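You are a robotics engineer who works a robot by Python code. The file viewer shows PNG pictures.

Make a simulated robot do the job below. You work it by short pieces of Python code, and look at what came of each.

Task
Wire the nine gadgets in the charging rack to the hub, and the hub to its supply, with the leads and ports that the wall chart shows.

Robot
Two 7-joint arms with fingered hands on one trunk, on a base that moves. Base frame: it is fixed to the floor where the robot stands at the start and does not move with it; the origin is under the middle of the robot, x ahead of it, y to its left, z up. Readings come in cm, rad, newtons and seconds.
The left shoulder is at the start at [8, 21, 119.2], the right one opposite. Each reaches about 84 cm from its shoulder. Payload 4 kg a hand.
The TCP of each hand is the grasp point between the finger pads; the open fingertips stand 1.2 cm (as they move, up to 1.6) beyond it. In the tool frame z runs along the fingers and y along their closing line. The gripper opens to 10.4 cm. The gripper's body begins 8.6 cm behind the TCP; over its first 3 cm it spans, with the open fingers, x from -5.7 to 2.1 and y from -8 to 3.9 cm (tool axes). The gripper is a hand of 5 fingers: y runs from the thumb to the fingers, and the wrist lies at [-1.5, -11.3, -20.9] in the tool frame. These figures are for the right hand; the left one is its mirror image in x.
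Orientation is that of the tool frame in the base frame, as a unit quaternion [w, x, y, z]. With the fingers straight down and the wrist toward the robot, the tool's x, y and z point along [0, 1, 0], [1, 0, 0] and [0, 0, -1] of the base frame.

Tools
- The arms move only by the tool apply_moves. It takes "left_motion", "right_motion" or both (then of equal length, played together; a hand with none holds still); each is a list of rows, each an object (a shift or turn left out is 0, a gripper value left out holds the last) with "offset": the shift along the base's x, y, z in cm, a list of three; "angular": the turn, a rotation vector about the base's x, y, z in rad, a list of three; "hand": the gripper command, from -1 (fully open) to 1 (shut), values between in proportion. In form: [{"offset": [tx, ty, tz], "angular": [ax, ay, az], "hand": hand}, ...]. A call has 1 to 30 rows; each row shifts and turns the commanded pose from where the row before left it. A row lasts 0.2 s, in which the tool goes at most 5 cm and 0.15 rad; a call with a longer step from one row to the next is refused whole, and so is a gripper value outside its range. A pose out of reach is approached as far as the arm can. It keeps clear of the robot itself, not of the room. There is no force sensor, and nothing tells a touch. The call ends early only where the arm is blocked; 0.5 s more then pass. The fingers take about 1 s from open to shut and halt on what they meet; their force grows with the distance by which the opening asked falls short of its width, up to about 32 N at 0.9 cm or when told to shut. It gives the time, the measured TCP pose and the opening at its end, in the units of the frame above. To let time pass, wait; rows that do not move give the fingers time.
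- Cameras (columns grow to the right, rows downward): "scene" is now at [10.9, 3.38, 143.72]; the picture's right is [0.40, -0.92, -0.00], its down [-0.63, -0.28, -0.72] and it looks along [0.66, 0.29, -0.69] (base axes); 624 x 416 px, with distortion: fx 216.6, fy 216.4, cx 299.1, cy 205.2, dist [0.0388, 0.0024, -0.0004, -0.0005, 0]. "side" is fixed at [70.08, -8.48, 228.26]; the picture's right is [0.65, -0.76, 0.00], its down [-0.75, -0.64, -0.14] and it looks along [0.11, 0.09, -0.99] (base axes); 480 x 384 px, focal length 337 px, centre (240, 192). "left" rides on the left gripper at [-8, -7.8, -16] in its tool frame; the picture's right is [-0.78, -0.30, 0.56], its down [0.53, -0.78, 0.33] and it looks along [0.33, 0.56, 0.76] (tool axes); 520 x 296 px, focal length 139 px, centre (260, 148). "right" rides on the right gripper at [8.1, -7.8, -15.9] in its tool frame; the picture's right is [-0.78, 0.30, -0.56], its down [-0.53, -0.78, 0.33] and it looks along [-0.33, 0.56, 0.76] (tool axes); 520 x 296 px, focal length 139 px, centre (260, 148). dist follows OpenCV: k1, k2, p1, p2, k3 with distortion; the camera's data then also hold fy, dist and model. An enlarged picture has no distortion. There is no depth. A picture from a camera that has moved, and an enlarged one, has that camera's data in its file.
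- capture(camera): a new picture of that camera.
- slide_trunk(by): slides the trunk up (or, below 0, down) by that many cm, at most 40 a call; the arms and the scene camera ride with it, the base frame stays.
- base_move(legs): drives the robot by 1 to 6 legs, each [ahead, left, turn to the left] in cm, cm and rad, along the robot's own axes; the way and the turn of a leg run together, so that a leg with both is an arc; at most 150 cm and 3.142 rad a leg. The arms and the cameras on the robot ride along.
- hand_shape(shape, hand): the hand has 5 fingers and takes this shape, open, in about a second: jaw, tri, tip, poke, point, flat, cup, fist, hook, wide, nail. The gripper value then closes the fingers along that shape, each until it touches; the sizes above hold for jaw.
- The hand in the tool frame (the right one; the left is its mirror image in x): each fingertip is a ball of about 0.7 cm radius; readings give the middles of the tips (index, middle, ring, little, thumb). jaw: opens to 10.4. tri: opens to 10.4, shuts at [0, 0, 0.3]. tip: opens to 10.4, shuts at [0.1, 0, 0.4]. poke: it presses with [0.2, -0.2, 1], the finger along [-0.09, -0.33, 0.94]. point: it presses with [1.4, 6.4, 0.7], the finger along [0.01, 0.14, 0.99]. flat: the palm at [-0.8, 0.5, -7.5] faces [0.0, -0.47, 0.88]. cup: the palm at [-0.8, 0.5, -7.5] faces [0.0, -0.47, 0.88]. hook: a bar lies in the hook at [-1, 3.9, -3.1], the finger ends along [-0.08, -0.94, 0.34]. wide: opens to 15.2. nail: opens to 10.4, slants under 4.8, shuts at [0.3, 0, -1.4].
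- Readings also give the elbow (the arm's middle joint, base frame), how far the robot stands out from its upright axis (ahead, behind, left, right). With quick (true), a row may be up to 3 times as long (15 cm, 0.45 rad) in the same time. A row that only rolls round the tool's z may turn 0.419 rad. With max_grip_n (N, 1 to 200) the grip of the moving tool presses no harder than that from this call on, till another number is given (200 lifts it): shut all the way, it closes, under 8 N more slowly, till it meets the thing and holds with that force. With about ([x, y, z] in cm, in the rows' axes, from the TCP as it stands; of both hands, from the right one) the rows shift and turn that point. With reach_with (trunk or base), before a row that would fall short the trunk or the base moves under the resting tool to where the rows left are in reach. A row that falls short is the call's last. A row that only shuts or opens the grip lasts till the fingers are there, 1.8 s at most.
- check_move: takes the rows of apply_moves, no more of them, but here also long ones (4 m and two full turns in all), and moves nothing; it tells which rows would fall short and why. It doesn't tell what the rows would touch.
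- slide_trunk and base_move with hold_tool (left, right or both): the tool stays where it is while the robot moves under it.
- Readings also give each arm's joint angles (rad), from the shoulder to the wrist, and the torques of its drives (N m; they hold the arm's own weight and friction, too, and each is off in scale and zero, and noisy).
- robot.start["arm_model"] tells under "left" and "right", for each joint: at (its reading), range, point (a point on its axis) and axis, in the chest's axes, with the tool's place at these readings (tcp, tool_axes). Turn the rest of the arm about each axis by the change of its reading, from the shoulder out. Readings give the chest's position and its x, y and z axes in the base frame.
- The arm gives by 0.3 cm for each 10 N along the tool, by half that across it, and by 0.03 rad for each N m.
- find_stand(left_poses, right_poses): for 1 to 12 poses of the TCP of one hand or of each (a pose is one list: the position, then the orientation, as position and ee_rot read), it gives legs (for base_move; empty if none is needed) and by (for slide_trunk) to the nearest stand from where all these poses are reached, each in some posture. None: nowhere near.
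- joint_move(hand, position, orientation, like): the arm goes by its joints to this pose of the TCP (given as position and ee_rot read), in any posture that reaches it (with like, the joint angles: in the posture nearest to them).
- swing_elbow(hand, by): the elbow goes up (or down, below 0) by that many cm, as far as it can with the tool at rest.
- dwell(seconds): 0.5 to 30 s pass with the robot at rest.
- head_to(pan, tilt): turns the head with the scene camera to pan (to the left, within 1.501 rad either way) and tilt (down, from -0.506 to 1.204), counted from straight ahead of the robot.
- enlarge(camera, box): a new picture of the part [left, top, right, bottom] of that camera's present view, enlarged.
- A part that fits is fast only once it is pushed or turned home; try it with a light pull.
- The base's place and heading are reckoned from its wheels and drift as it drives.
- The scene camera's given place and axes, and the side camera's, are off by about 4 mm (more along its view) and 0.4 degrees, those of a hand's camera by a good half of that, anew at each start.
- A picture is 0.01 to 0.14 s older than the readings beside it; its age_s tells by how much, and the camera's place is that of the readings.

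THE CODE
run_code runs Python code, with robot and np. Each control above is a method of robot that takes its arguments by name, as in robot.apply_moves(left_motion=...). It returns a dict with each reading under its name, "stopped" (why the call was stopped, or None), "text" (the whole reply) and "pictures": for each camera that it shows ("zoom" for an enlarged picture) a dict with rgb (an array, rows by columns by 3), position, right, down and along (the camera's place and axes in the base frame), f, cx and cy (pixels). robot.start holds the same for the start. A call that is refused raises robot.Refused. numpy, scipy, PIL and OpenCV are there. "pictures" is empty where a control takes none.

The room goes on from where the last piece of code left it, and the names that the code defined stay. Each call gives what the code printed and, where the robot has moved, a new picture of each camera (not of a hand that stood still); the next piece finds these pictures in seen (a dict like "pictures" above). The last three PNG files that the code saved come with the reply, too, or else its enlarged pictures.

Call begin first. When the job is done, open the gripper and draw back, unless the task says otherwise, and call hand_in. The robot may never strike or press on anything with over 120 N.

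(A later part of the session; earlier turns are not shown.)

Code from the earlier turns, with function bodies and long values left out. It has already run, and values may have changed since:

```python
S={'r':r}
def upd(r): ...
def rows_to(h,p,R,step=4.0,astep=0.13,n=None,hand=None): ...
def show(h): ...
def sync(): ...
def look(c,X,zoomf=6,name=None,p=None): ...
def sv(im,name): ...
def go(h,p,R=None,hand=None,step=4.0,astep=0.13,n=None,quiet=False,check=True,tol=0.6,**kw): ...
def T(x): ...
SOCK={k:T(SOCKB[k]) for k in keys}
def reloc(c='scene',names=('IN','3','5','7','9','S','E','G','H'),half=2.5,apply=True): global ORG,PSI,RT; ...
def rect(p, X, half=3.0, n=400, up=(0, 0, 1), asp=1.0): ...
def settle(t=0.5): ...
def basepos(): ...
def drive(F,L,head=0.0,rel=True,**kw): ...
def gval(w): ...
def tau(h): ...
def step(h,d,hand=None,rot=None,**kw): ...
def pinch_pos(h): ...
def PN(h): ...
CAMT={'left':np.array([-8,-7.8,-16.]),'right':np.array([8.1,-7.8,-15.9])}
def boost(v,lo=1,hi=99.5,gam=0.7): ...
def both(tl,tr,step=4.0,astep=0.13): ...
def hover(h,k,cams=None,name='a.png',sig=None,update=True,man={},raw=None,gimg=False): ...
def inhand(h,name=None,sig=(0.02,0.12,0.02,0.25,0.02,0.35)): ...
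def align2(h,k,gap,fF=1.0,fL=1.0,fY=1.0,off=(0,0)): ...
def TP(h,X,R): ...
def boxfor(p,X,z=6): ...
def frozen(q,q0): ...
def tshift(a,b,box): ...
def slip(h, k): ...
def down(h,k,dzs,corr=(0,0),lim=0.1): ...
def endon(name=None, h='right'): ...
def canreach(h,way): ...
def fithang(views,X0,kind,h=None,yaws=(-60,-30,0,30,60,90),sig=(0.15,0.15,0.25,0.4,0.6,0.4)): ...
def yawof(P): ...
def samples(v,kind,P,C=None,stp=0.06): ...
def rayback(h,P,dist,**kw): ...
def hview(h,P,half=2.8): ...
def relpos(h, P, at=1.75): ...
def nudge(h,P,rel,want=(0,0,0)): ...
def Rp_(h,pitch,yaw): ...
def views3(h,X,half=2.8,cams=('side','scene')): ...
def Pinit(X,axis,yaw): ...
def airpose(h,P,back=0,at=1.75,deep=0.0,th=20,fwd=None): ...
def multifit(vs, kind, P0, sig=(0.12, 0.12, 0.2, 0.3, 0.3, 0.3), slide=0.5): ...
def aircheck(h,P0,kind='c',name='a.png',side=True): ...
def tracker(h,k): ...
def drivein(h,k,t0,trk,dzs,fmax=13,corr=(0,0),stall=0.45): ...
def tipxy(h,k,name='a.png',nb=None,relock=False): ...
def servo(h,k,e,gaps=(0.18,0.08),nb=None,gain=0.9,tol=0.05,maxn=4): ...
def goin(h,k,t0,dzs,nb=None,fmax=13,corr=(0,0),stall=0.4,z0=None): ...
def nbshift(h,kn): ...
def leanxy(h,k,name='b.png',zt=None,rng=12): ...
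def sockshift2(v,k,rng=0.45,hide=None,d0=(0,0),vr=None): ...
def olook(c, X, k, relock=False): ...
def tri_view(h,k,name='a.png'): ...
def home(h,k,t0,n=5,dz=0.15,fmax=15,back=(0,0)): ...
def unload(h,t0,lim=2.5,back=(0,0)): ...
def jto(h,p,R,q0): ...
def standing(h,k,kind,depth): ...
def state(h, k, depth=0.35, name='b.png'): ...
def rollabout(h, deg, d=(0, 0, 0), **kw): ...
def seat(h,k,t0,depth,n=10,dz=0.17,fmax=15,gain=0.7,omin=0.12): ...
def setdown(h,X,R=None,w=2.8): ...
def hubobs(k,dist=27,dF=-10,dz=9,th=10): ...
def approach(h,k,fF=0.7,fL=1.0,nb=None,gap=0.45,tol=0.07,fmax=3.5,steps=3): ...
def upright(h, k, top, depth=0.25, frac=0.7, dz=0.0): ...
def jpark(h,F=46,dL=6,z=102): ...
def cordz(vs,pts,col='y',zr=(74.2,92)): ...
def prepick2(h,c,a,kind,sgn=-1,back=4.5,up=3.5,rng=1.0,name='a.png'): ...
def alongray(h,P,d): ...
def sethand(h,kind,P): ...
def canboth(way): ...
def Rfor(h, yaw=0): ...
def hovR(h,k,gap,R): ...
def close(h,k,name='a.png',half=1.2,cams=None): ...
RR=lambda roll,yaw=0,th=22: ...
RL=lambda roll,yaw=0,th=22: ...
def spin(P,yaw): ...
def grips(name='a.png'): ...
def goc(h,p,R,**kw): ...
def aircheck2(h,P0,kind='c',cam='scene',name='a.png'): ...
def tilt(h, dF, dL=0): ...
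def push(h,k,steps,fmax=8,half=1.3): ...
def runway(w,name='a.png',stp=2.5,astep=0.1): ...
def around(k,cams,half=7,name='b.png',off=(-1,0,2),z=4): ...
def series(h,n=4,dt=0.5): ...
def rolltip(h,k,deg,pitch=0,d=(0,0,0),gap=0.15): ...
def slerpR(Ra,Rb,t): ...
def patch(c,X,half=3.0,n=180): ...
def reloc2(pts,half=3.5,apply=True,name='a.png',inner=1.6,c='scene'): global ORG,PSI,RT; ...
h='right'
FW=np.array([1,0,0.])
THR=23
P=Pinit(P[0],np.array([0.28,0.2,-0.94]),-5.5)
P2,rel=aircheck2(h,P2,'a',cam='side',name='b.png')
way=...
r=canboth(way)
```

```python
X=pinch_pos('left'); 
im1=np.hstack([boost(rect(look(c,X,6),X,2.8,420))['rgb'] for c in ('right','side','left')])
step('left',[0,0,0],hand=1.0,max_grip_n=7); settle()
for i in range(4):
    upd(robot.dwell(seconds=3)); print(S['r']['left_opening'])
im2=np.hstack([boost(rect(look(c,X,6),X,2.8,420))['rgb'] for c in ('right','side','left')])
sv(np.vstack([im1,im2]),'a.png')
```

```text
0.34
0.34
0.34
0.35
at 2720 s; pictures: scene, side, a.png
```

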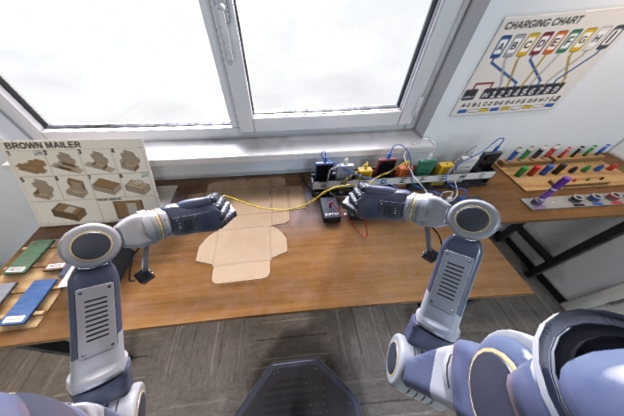

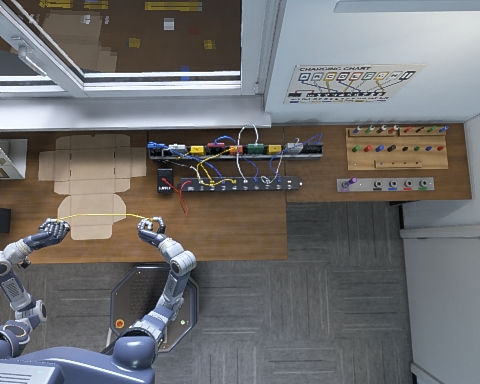

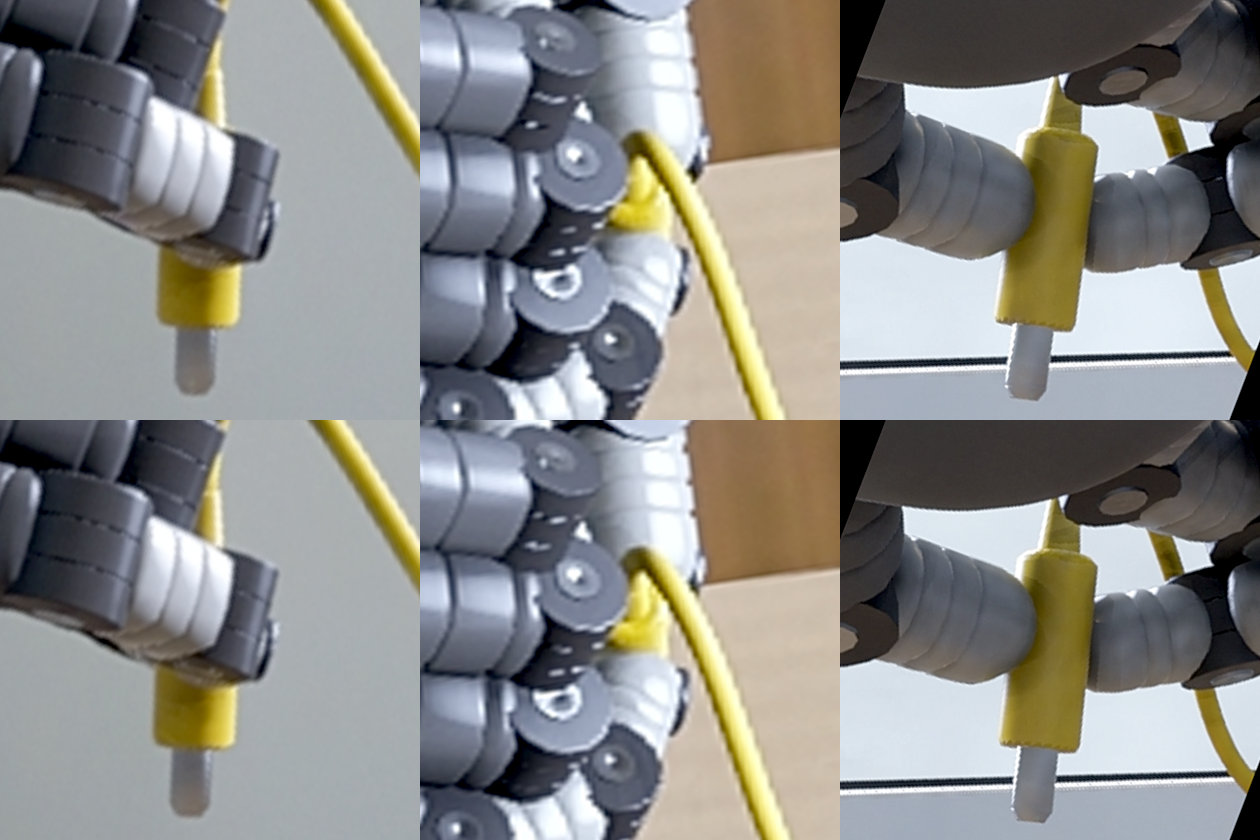

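```python
drive(10.0,-54,rel=False); print(S['r']['left_opening'],S['r']['right_opening'])
upd(robot.head_to(pan=-0.2,tilt=0.8))
HP=[[70.9,L,77.25] for L in (-45,-50,-55,-60,-65,-70,-75)]
reloc2(HP,half=3.0,inner=0.9,apply=False)
reloc(names=('9','G'),apply=False); print(basepos())
```

```text
base (array([ 10.834, -54.447]), np.float64(0.01422057135159882))
0.35 0.98
[ 70.9 -45.   77.2] 0.97 [ 0.11 -0.2 ]
[ 70.9 -50.   77.2] 0.96 [ 0.14 -0.2 ]
[ 70.9 -55.   77.2] 0.95 [ 0.2 -0.2]
[ 70.9 -60.   77.2] 0.98 [ 0.2 -0.2]
[ 70.9 -65.   77.2] 0.97 [ 0.23 -0.17]
[ 70.9 -70.   77.2] 0.99 [ 0.29 -0.17]
[ 70.9 -75.   77.2] 0.99 [ 0.29 -0.17]
n 7 deg 0.34 shift [ 0.208 -0.188] res [0.01 0.01 0.02 0.01 0.02 0.02 0.02]
reloc n 2 deg 0.305 shift [ 0.285 -0.128] res 0.011
(array([ 10.827, -54.44 ]), np.float64(0.01422057135159882))
at 2725 s; pictures: scene, right, left, side, a.png
```

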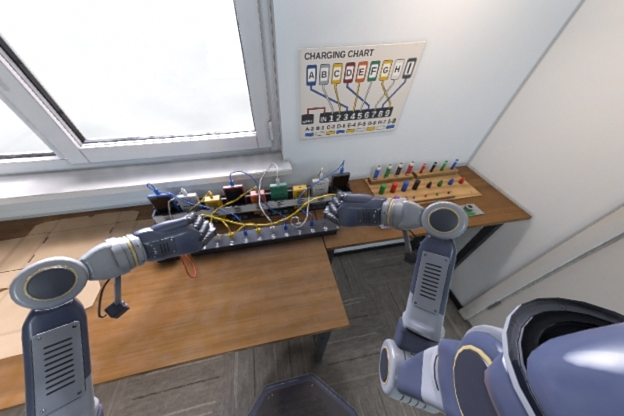

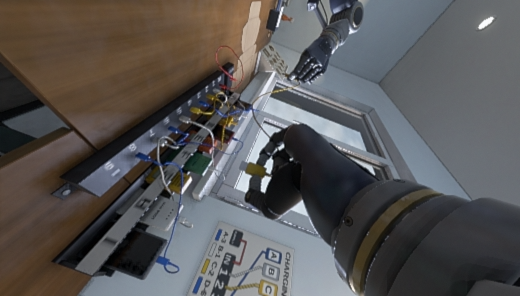

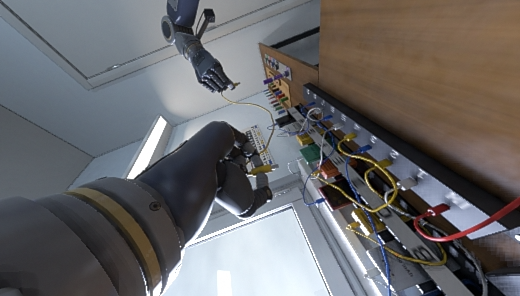

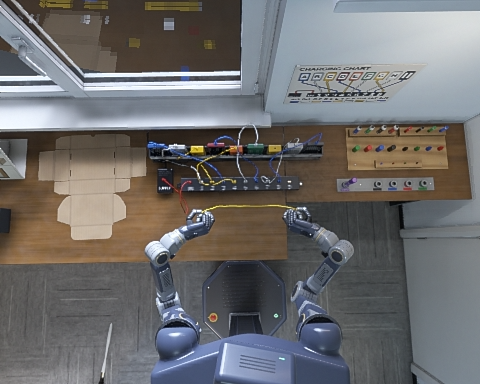

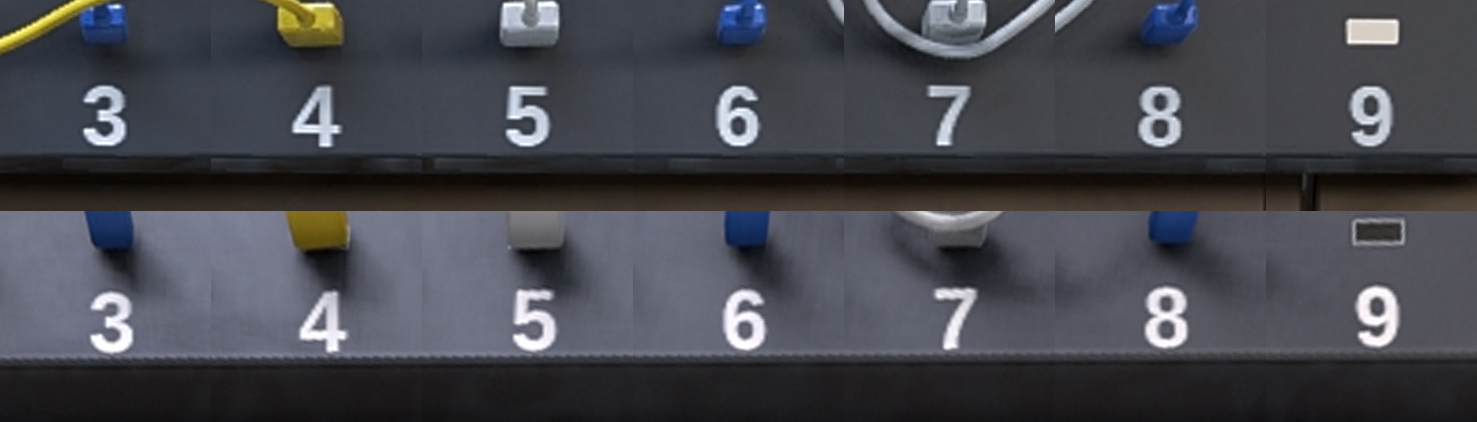

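```python
reloc2(HP,half=3.0,inner=0.9,name='b.png'); print(basepos())
upd(robot.slide_trunk(by=-8,hold_tool='both')); settle(); sync()
h='right'; k='9'
inhand('right',None,sig=(0.1,0.12,0.1,0.25,0.1,0.35))
R=Rfor('right'); print(R.round(2), np.degrees(np.arcsin(-R[2,2])))
tr_=hovR('right',k,1.2,R); tl=hubobs(k,dist=38,dz=12.5,dF=-15,th=12)
print(tr_[0],tl[0]+tl[1]@PN('left'), 'cam',tr_[0]+R@CAMT['right'],S['r']['chest position'],S['r']['left_opening'])
kw=dict(left_motion=rows_to('left',*tl,n=8),right_motion=rows_to('right',*tr_,n=8)); print(robot.check_move(**kw)['text'][:200])
```

```text
[ 70.9 -45.   77.2] 0.97 [ 0.11 -0.2 ]
[ 70.9 -50.   77.2] 0.96 [ 0.14 -0.2 ]
[ 70.9 -55.   77.2] 0.95 [ 0.2 -0.2]
[ 70.9 -60.   77.2] 0.98 [ 0.2 -0.2]
[ 70.9 -65.   77.2] 0.97 [ 0.23 -0.17]
[ 70.9 -70.   77.2] 0.99 [ 0.29 -0.17]
[ 70.9 -75.   77.2] 0.99 [ 0.29 -0.17]
n 7 deg 0.34 shift [ 0.208 -0.188] res [0.01 0.01 0.02 0.01 0.02 0.02 0.02]
(array([ 10.654, -53.895]), np.float64(0.008295017493530898))
inhand [(160, 0.95)] [ 0.012 -0.039 -0.019]
[[-0.36 -0.01  0.93]
 [ 0.02  1.    0.02]
 [-0.93  0.03 -0.36]] 20.96619304663349
[ 74.068 -75.201  80.833] [ 69.071 -50.806  94.335] cam [ 56.425 -83.17   78.723] [45.25, -33.54, 111.36] 0.35
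every row is in reach
left fingertips at the last pose, as now bent (base frame): [[84.3, 9.7, 94.1], [80.0, 9.3, 96.2], [79.6, 9.2, 98.0], [79.3, 9.2, 99.3], [83.4, 11.5, 94.3]]
right fingertips at t
at 2727 s; pictures: scene, side, b.png
```

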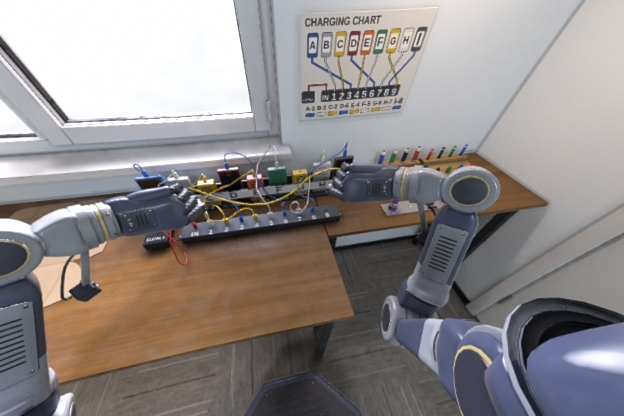

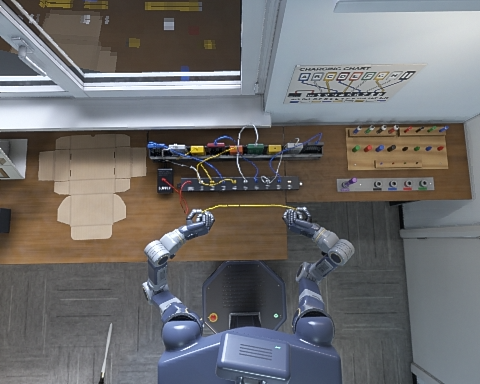

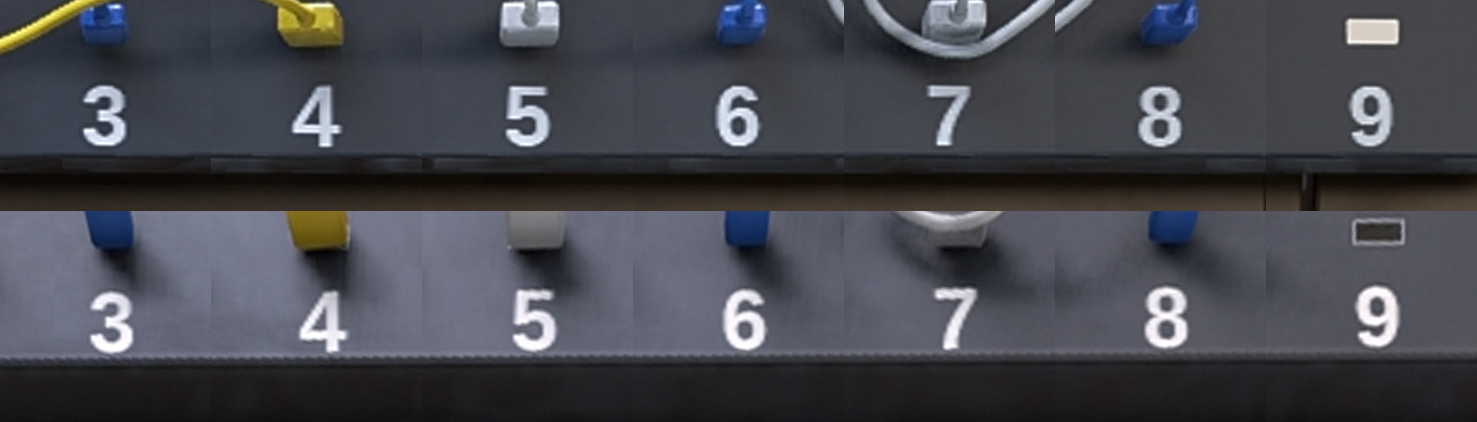

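```python
both((tl[0]+[-4,3,3],tl[1]),(tr_[0]+[-6,-1.5,7],R),step=3); print('elbow z',S['r']['right_elbow'][2])
assert S['r']['right_elbow'][2]>82
both(tl,(tr_[0]+[-3,-1.2,0.6],R),step=2); print('elbow z',S['r']['right_elbow'][2])
go(h,tr_[0]+[0,0,0.1],R,step=1.2); settle()
inhand(h,None,sig=(0.05,0.12,0.05,0.25,0.05,0.35))
P=hover('right',k,sig=(0.1,0.1,0.05,0.3,0.3,0.3))
```

```text
left p [ 66.369 -48.587  97.17 ] err [-0.029 -0.162 -0.078] rot err deg [ 0.154 -0.254 -0.001] open 0.35 q [ 0.677  0.6   -0.792  1.742  1.447 -1.059 -2.224]
right p [ 68.172 -76.663  88.05 ] err [0.104 0.037 0.217] rot err deg [-0.061  0.119  0.119] open 0.97 q [ 0.393  0.304  0.04   1.703  1.11  -1.306 -2.335]
elbow z 81.87
Traceback (most recent call last):
  File "code502", line 2, in <module>
    assert S['r']['right_elbow'][2]>82
           ^^^^^^^^^^^^^^^^^^^^^^^^^^^
AssertionError
at 2729 s; pictures: scene, right, left, side
```

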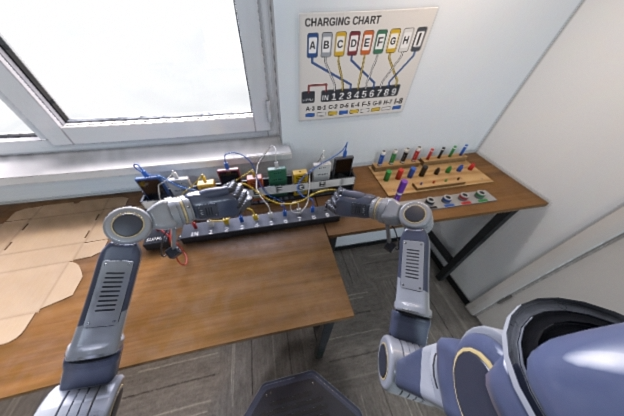

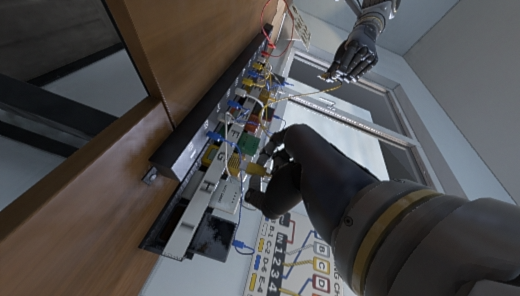

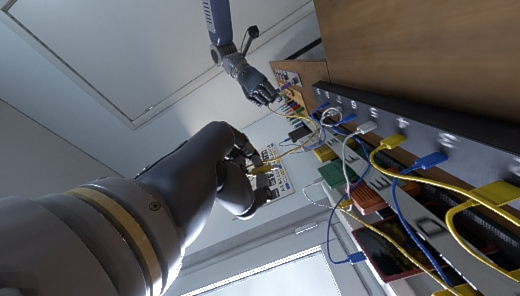

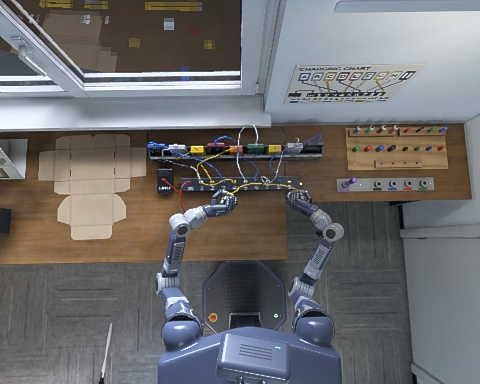

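```python
upd(robot.swing_elbow(hand='right',by=7)); settle(); show('right'); print(T(np.array(S['r']['right_elbow'])),S['r']['right_opening'],S['r']['left_opening'])
```

```text
right p [ 68.158 -76.72   88.07 ] err [ 0.09  -0.019  0.237] rot err deg [-0.061  0.119  0.119] open 0.96 q [-0.518  0.754  1.414  1.709  0.569 -1.77  -2.73 ]
[ 35.456 -63.404  89.21 ] 0.96 0.35
at 2732 s; pictures: scene, side
```

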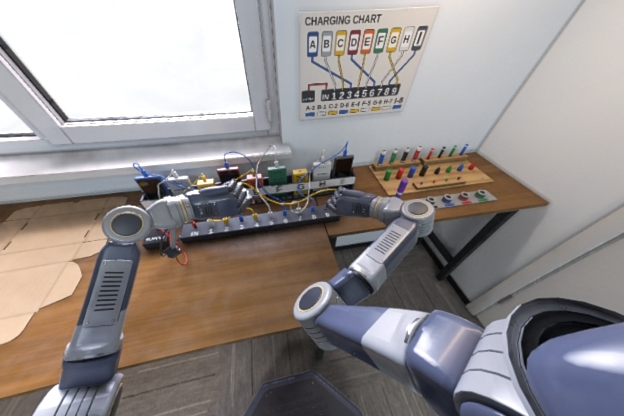

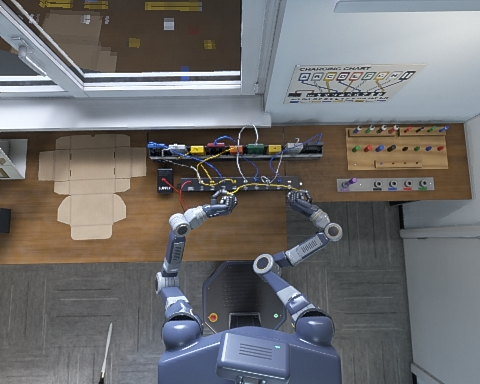

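```python
upd(robot.swing_elbow(hand='right',by=-3)); settle(); show('right'); print(T(np.array(S['r']['right_elbow'])))
ts=hovR('right',k,-1.6,R); print(robot.check_move(right_motion=rows_to('right',*ts,n=5))['text'][:150])
both(tl,(tr_[0]+[-3,-1.2,0.6],R),step=2); print('elbow',T(np.array(S['r']['right_elbow'])))
assert S['r']['right_elbow'][2]>83
go(h,tr_[0]+[0,0,0.1],R,step=1.2); settle(); print('elbow',T(np.array(S['r']['right_elbow'])))
inhand(h,None,sig=(0.05,0.12,0.05,0.25,0.05,0.35))
P=hover('right',k,sig=(0.1,0.1,0.05,0.3,0.3,0.3))
```

```text
right p [ 68.313 -76.735  87.92 ] err [ 0.245 -0.035  0.087] rot err deg [-0.098  0.032  0.092] open 0.98 q [-0.475  0.634  1.272  1.709  0.693 -1.695 -2.627]
[ 33.318 -65.251  86.82 ]
every row is in reach
right fingertips at the last pose, as now bent (base frame): [[103.1, -3.4, 78.2], [101.6, -7.1, 80.9], [101.7, -7.2, 82.8], [10
left p [ 70.372 -51.594  94.32 ] err [-0.026 -0.169  0.072] rot err deg [ 0.154 -0.254 -0.001] open 0.35 q [ 0.538  0.646 -0.785  1.553  1.468 -0.944 -2.328]
right p [ 71.188 -76.366  81.46 ] err [0.12  0.035 0.027] rot err deg [-0.098  0.032  0.092] open 0.98 q [-0.464  0.6    1.293  1.48   0.721 -1.539 -2.801]
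elbow [ 32.485 -65.858  86.01 ]
right p [ 74.048 -75.24   81.01 ] err [-0.02  -0.039  0.077] rot err deg [-0.098  0.032  0.092] open 0.98 q [-0.426  0.654  1.237  1.372  0.681 -1.464 -2.822]
elbow [ 33.835 -65.92   86.86 ]
inhand [(161, 0.99)] [ 0.045  0.014 -0.123]
  right ref score 0.76 shift cm [-0.074 -0.017]
  left ref score 0.95 shift cm [ 0.047 -0.085]
  fit [(162, 0.98), (99, 0.93)] moved [-0.318 -0.228 -0.009] opening 0.98
tip-sock [-0.338 -0.228  1.482]  lean of tip F 1.8 L 0.7 yaw -1.0
at 2736 s; pictures: scene, right, left, side, a.png
```

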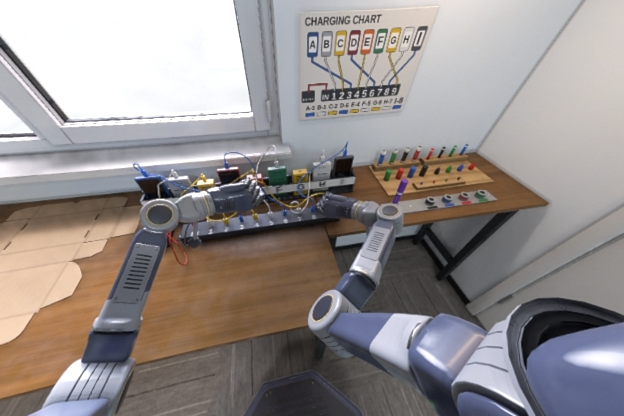

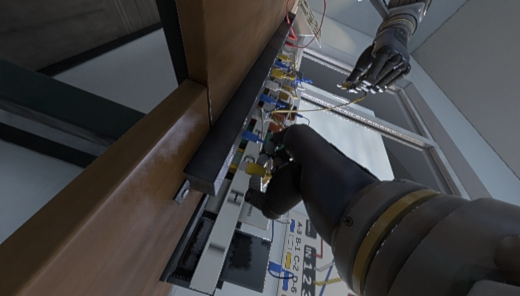

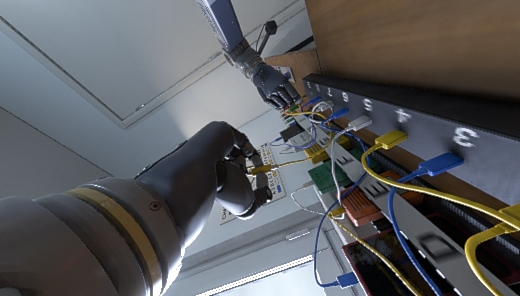

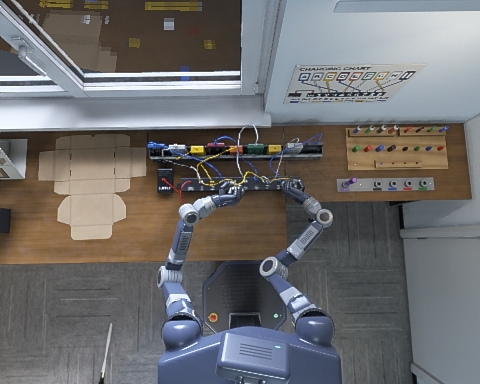

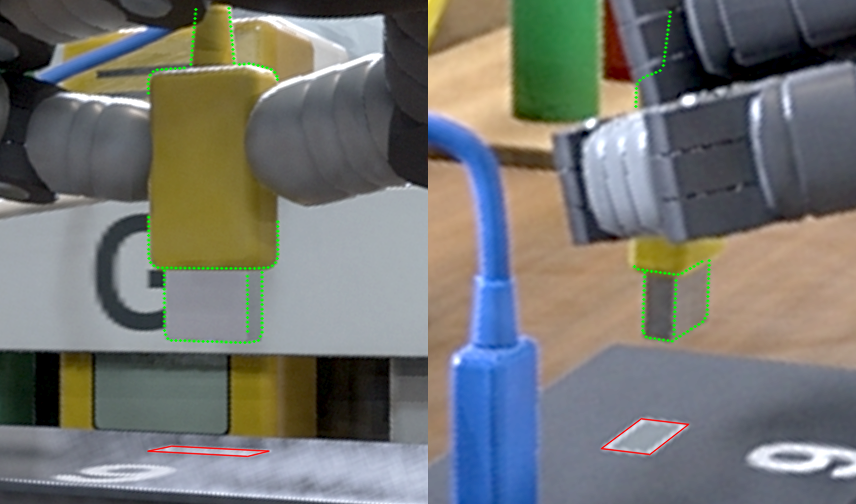

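```python
step(h,[0,0,0],hand=1.0,max_grip_n=11); settle()
align2(h,k,0.55,fF=0.6); inhand(h,None,sig=(0.03,0.1,0.03,0.25,0.03,0.35))
e=tipxy(h,k,lockrng=0.25,relock=True,nb='8'); print(e)
e=servo(h,k,e,gaps=(0.25,0.15),gain=0.75,nb='8'); print(e); close(h,k,name='b.png',half=1.4)
```

```text
inhand [(163, 0.98)] [-0.065  0.026  0.152]
  observer lock 0.78 [ 0.046 -0.088]
tip offset F 0.008 L -0.008 gap own 0.55 obs 0.46 match 1.0 0.94
[ 0.008 -0.008  0.463]
tip offset F 0.007 L 0.010 gap own 0.41 obs 0.33 match 1.0 1.0
tip offset F -0.017 L -0.044 gap own 0.04 obs 0.15 match 1.0 0.82
[-0.017 -0.044  0.147]
at 2739 s; pictures: scene, right, side, a.png, b.png
```

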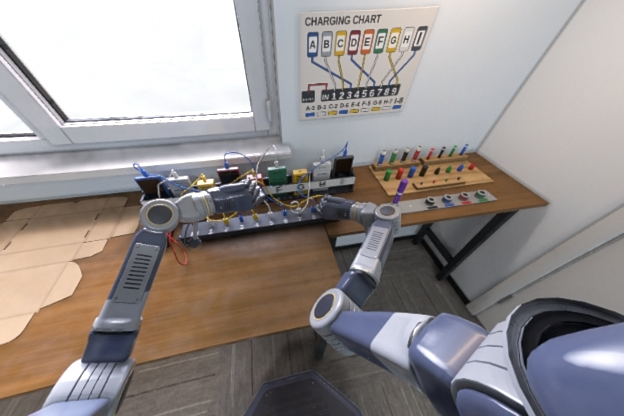

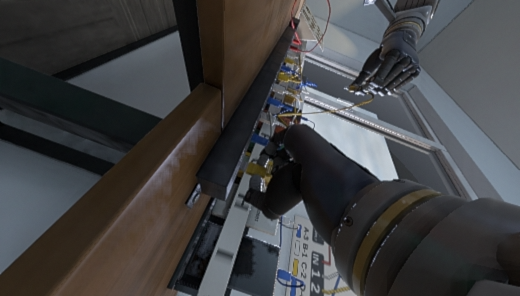

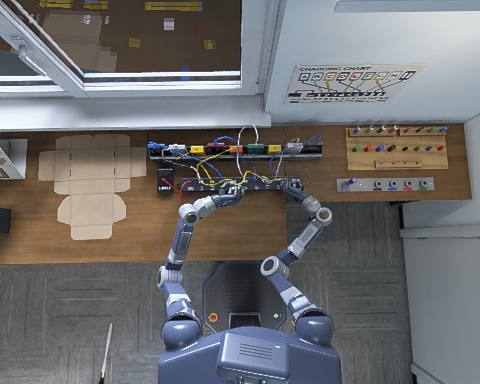

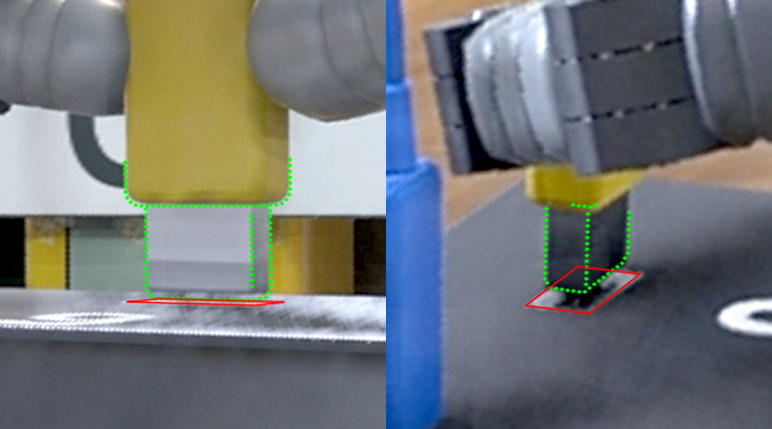

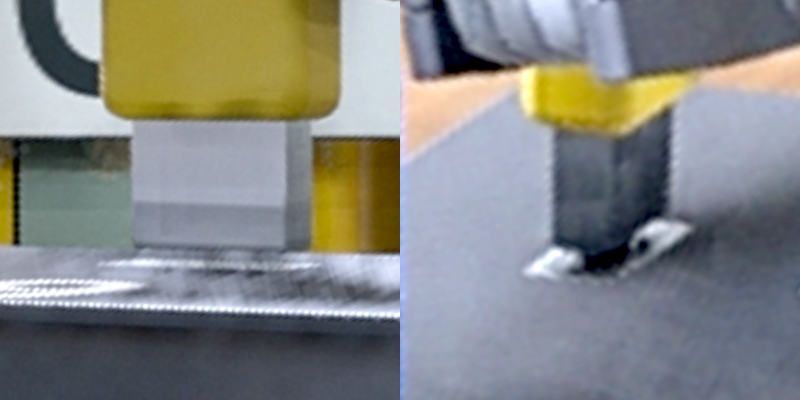

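```python
t0=tau(h)
e,f=goin(h,k,t0,[e[2]+0.12]+[0.15]*3,corr=(0.01,0.05),fmax=3.8,nb='8'); print(e,f,S['r']['right_opening'],S['r']['left_opening'])
close(h,k,name='b.png',half=2.0)
```

```text
cmd -0.27 f [-0.   0.1  1.5] open 0.98 tip offset F -0.027 L -0.043 gap own -0.16 obs 0.05 match 1.0 1.0
cmd -0.42 f [-0.4  0.2  3. ] open 0.99 tip offset F -0.015 L -0.007 gap own -0.36 obs 0.08 match 0.99 1.0
cmd -0.57 f [-0.2  0.9  4.5] open 0.99 tip offset F -0.021 L 0.010 gap own -0.38 obs -0.10 match 1.0 0.94
[-0.021  0.01  -0.1  ] [-0.192  0.934  4.465] 0.99 0.36
at 2741 s; pictures: scene, right, side, a.png, b.png
```

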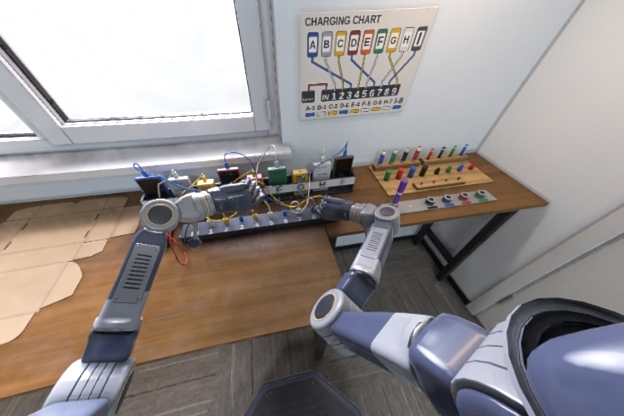

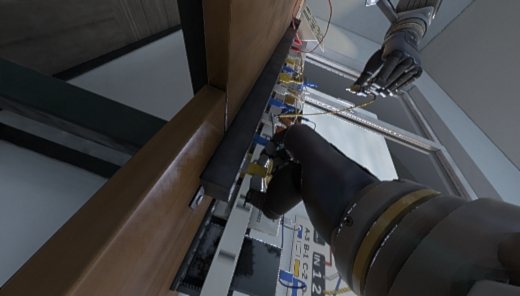

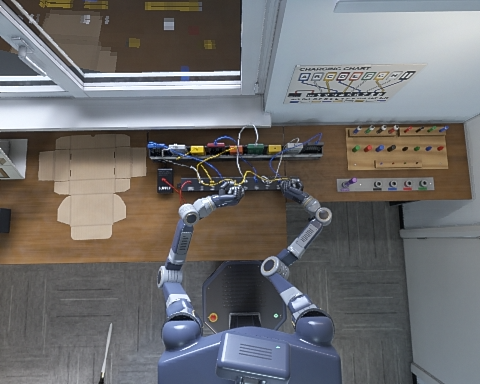

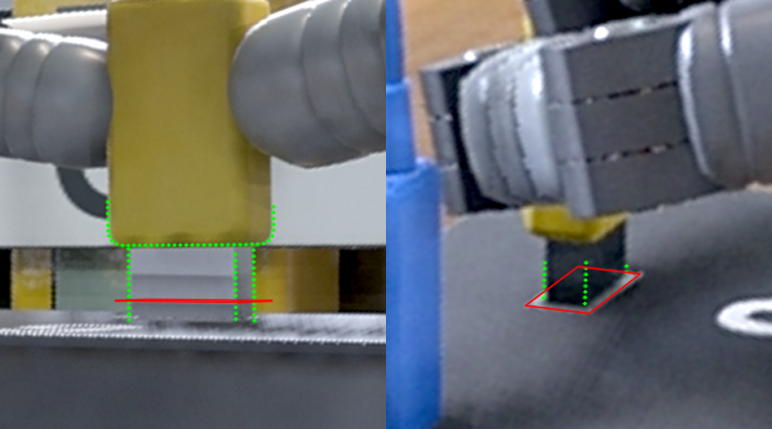

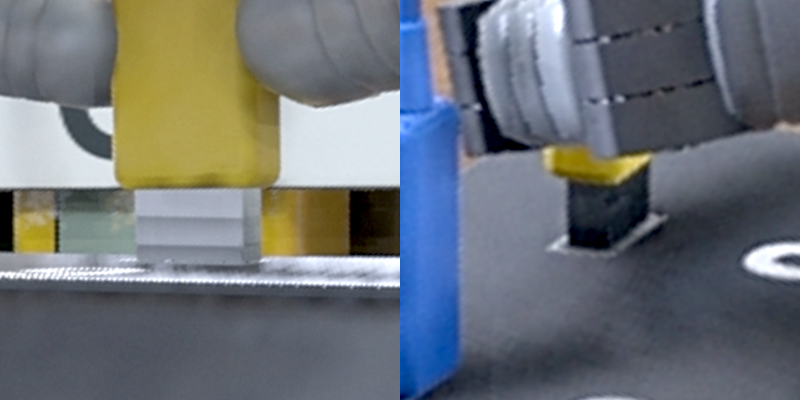

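```python
step(h,[0,0,0],hand=1.0,max_grip_n=20); settle(); S['dep']=0.2
push(h,k,[[0.0,0.0,-0.17],[0,0.0,-0.17],[0,0,-0.17],[0,0,-0.17]],fmax=13,half=1.6)
```

```text
[0.4 1.4 4.8] 0.96 (array([-1.7,  3. ]), 0.41) pinch [-0.11 -0.01  2.24]
[-0.5  1.2  6. ] 0.97 (array([-1.7,  3. ]), 0.49) pinch [-0.06  0.12  2.03]
[-0.4  1.1  7.3] 0.97 (array([0.1, 5.1]), 0.56) pinch [ 0.16 -0.    1.91]
[-0.5  1.9  9.2] 0.97 (array([-1.8,  5.8]), 0.63) pinch [-0.05  0.04  1.94]
at 2744 s; pictures: scene, right, side, a.png
```

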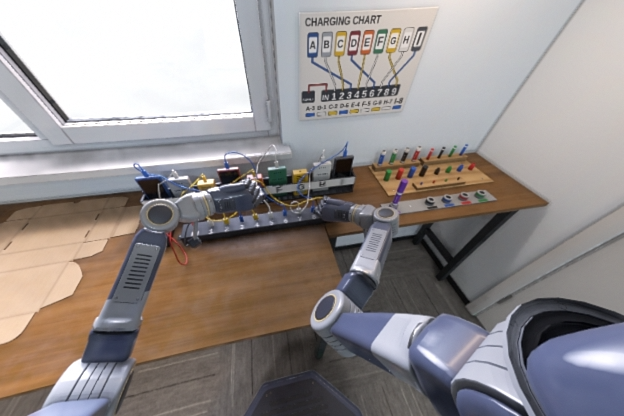

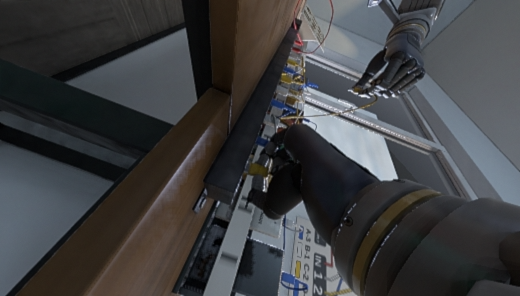

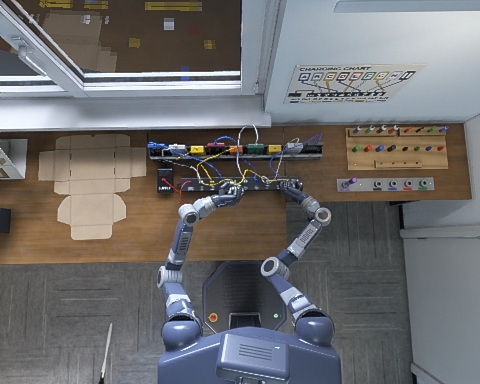

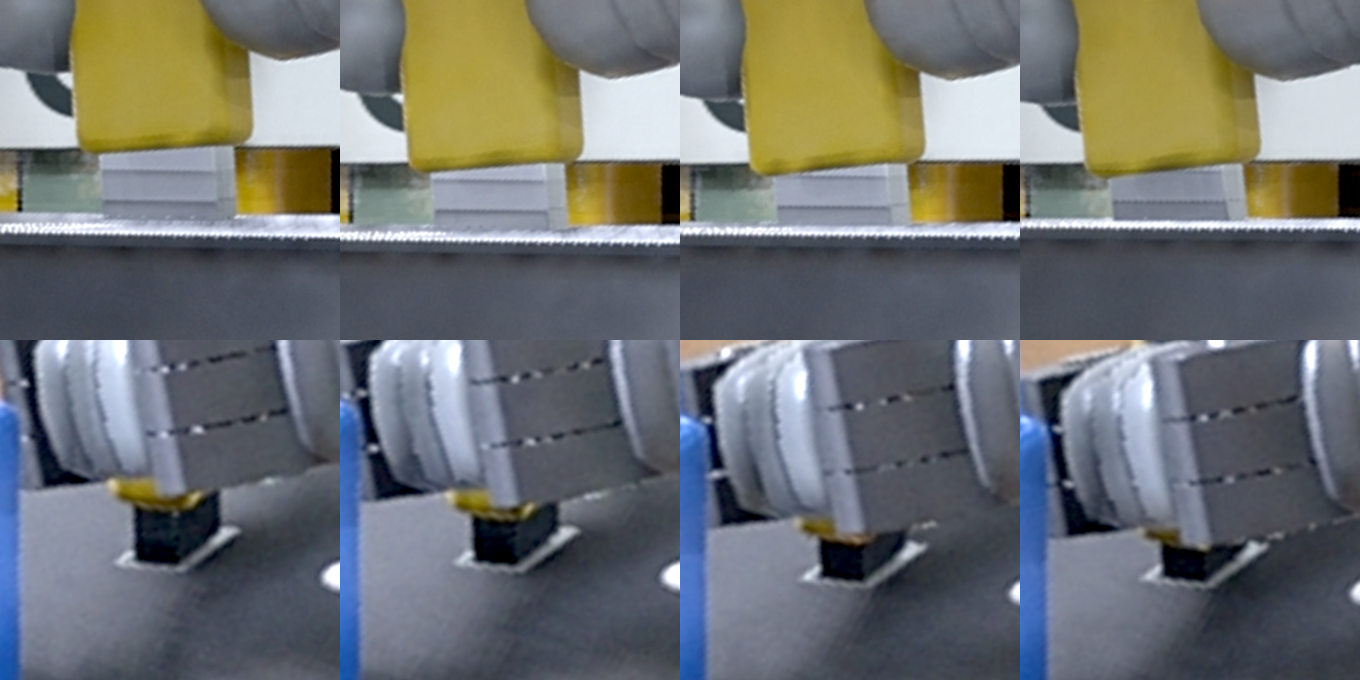

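```python
unload(h,t0)
step(h,[0,0,0],hand=gval(2.1)); settle()
P,rel=standing(h,k,'a',0.47); print((pinch_pos(h)-SOCK[k]).round(2))
up=max(0,-rel[0])+0.15; rollabout(h,2.0,d=(0.0,0.0,up))
P,rel=standing(h,k,'a',0.47); print((pinch_pos(h)-SOCK[k]).round(2))
close(h,k,name='a.png',half=2.6)
```

```text
own fit [(122, 1.0)] rel [-0.13  0.09 -0.01] at [-0.01  0.14  0.48]
[-0.01  0.11  2.1 ]
own fit [(127, 1.0)] rel [ 0.08 -0.02  0.02] at [0.1  0.02 0.5 ]
[0.06 0.08 2.34]
at 2749 s; pictures: scene, right, side, b.png, a.png
```

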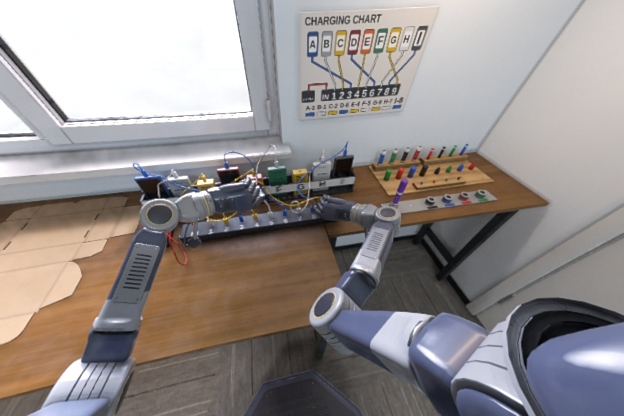

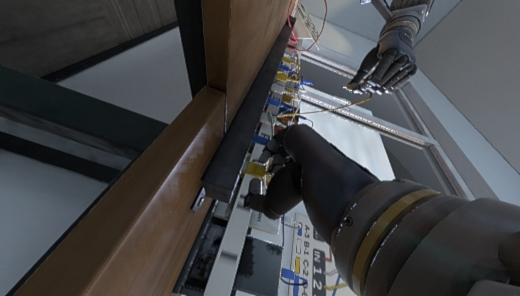

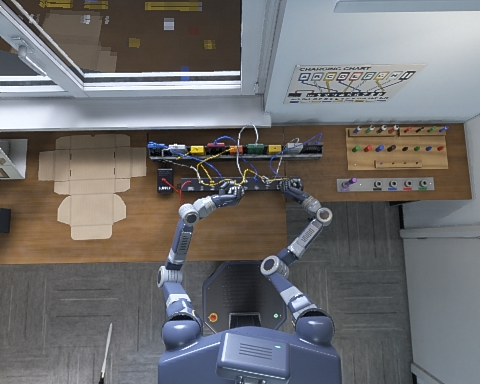

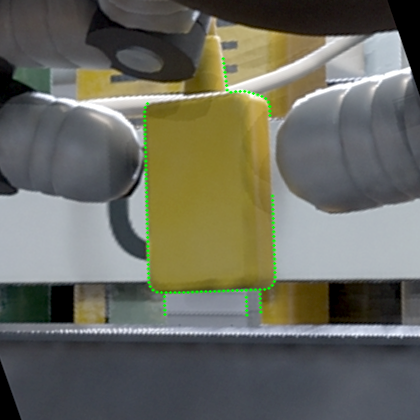

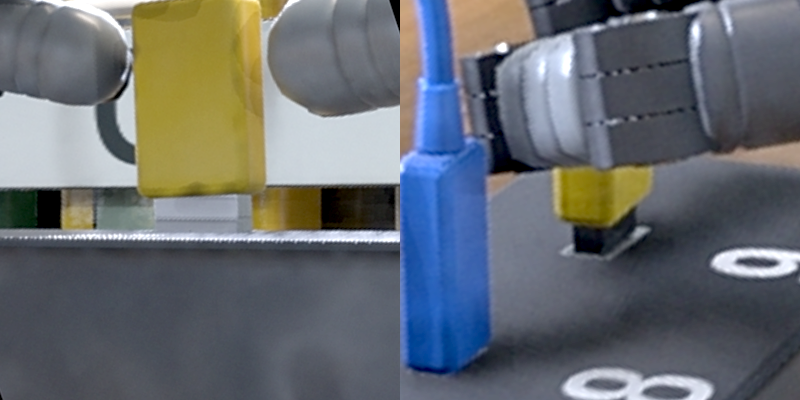

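```python
step(h,[0.03,0.12,0],n=2); settle()
step(h,[0,0,0],hand=1.0,max_grip_n=3); settle(); o1=S['r'][h+'_opening']
step(h,[0,0,0],hand=1.0,max_grip_n=21); settle(); print(o1,S['r'][h+'_opening'])
t0=tau(h); S['dep']=0.47
push(h,k,[[0.0,-0.02,-0.25],[0,-0.02,-0.25],[0,-0.02,-0.2],[0,-0.02,-0.18],[0,0,-0.18]],fmax=13,half=1.6)
```

```text
1.18 0.96
[-0.2 -0.3  3.7] 0.96 (array([1.5, 3. ]), 0.52) pinch [-0.08 -0.13  2.11]
[-0.2 -0.5  7. ] 0.96 (array([2. , 4.3]), 0.54) pinch [-0.14 -0.15  2.11]
[-0.7  1.2  8. ] 0.97 (array([1. , 4.4]), 0.6) pinch [-0.06  0.12  2.13]
[-0.6  1.2  9.2] 0.97 (array([1.1, 6.6]), 0.6) pinch [-0.07  0.15  2.08]
[-0.4  1.8  9.7] 0.95 (array([7. , 9.5]), 0.87) pinch [0.09 0.12 1.77]
at 2755 s; pictures: scene, right, side, a.png
```

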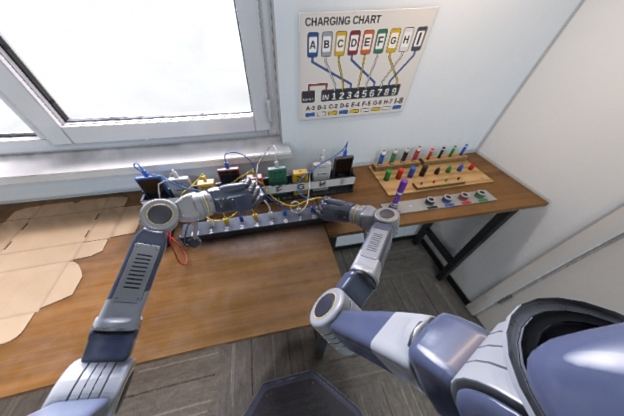

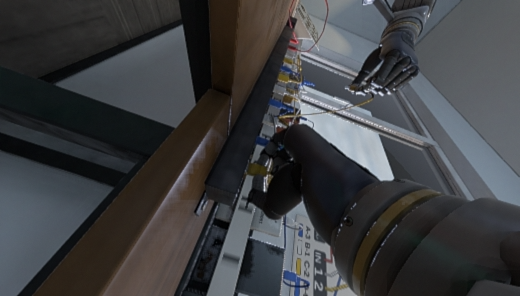

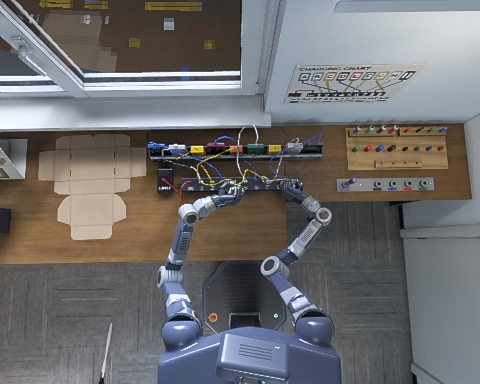

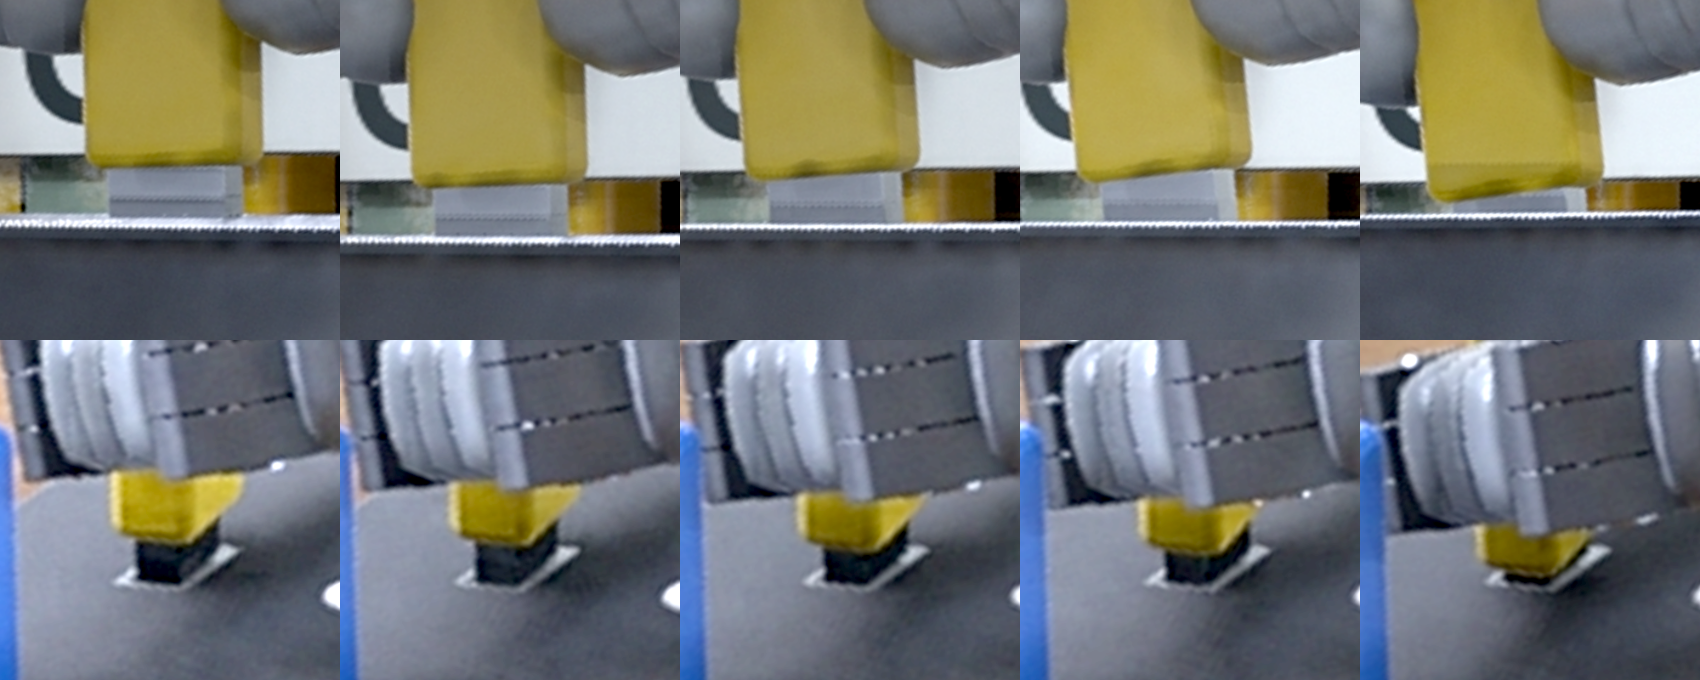

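```python
rollabout(h,1.5,d=(0,-0.14,-0.05))
push(h,k,[[0.0,-0.06,-0.16],[0,-0.03,-0.17],[0,0,-0.17],[0,0,-0.17]],fmax=13.5,half=1.6)
```

```text
[ 0.3  2.9 10. ] 0.95 (array([10.6,  5.8]), 0.88) pinch [ 0.06 -0.16  1.66]
[ 0.   2.4 11.8] 0.95 (array([8. , 5.6]), 0.47) pinch [-0.05 -0.11  1.49]
[ 0.4  2.  13.1] 0.99 (array([-2.7,  5.4]), 0.68) pinch [-0.09 -0.03  1.46]
[-0.3  2.  14.2] 0.99 (array([-1.2, -1.1]), 0.69) pinch [-0.09  0.02  1.43]
at 2758 s; pictures: scene, right, side, a.png
```

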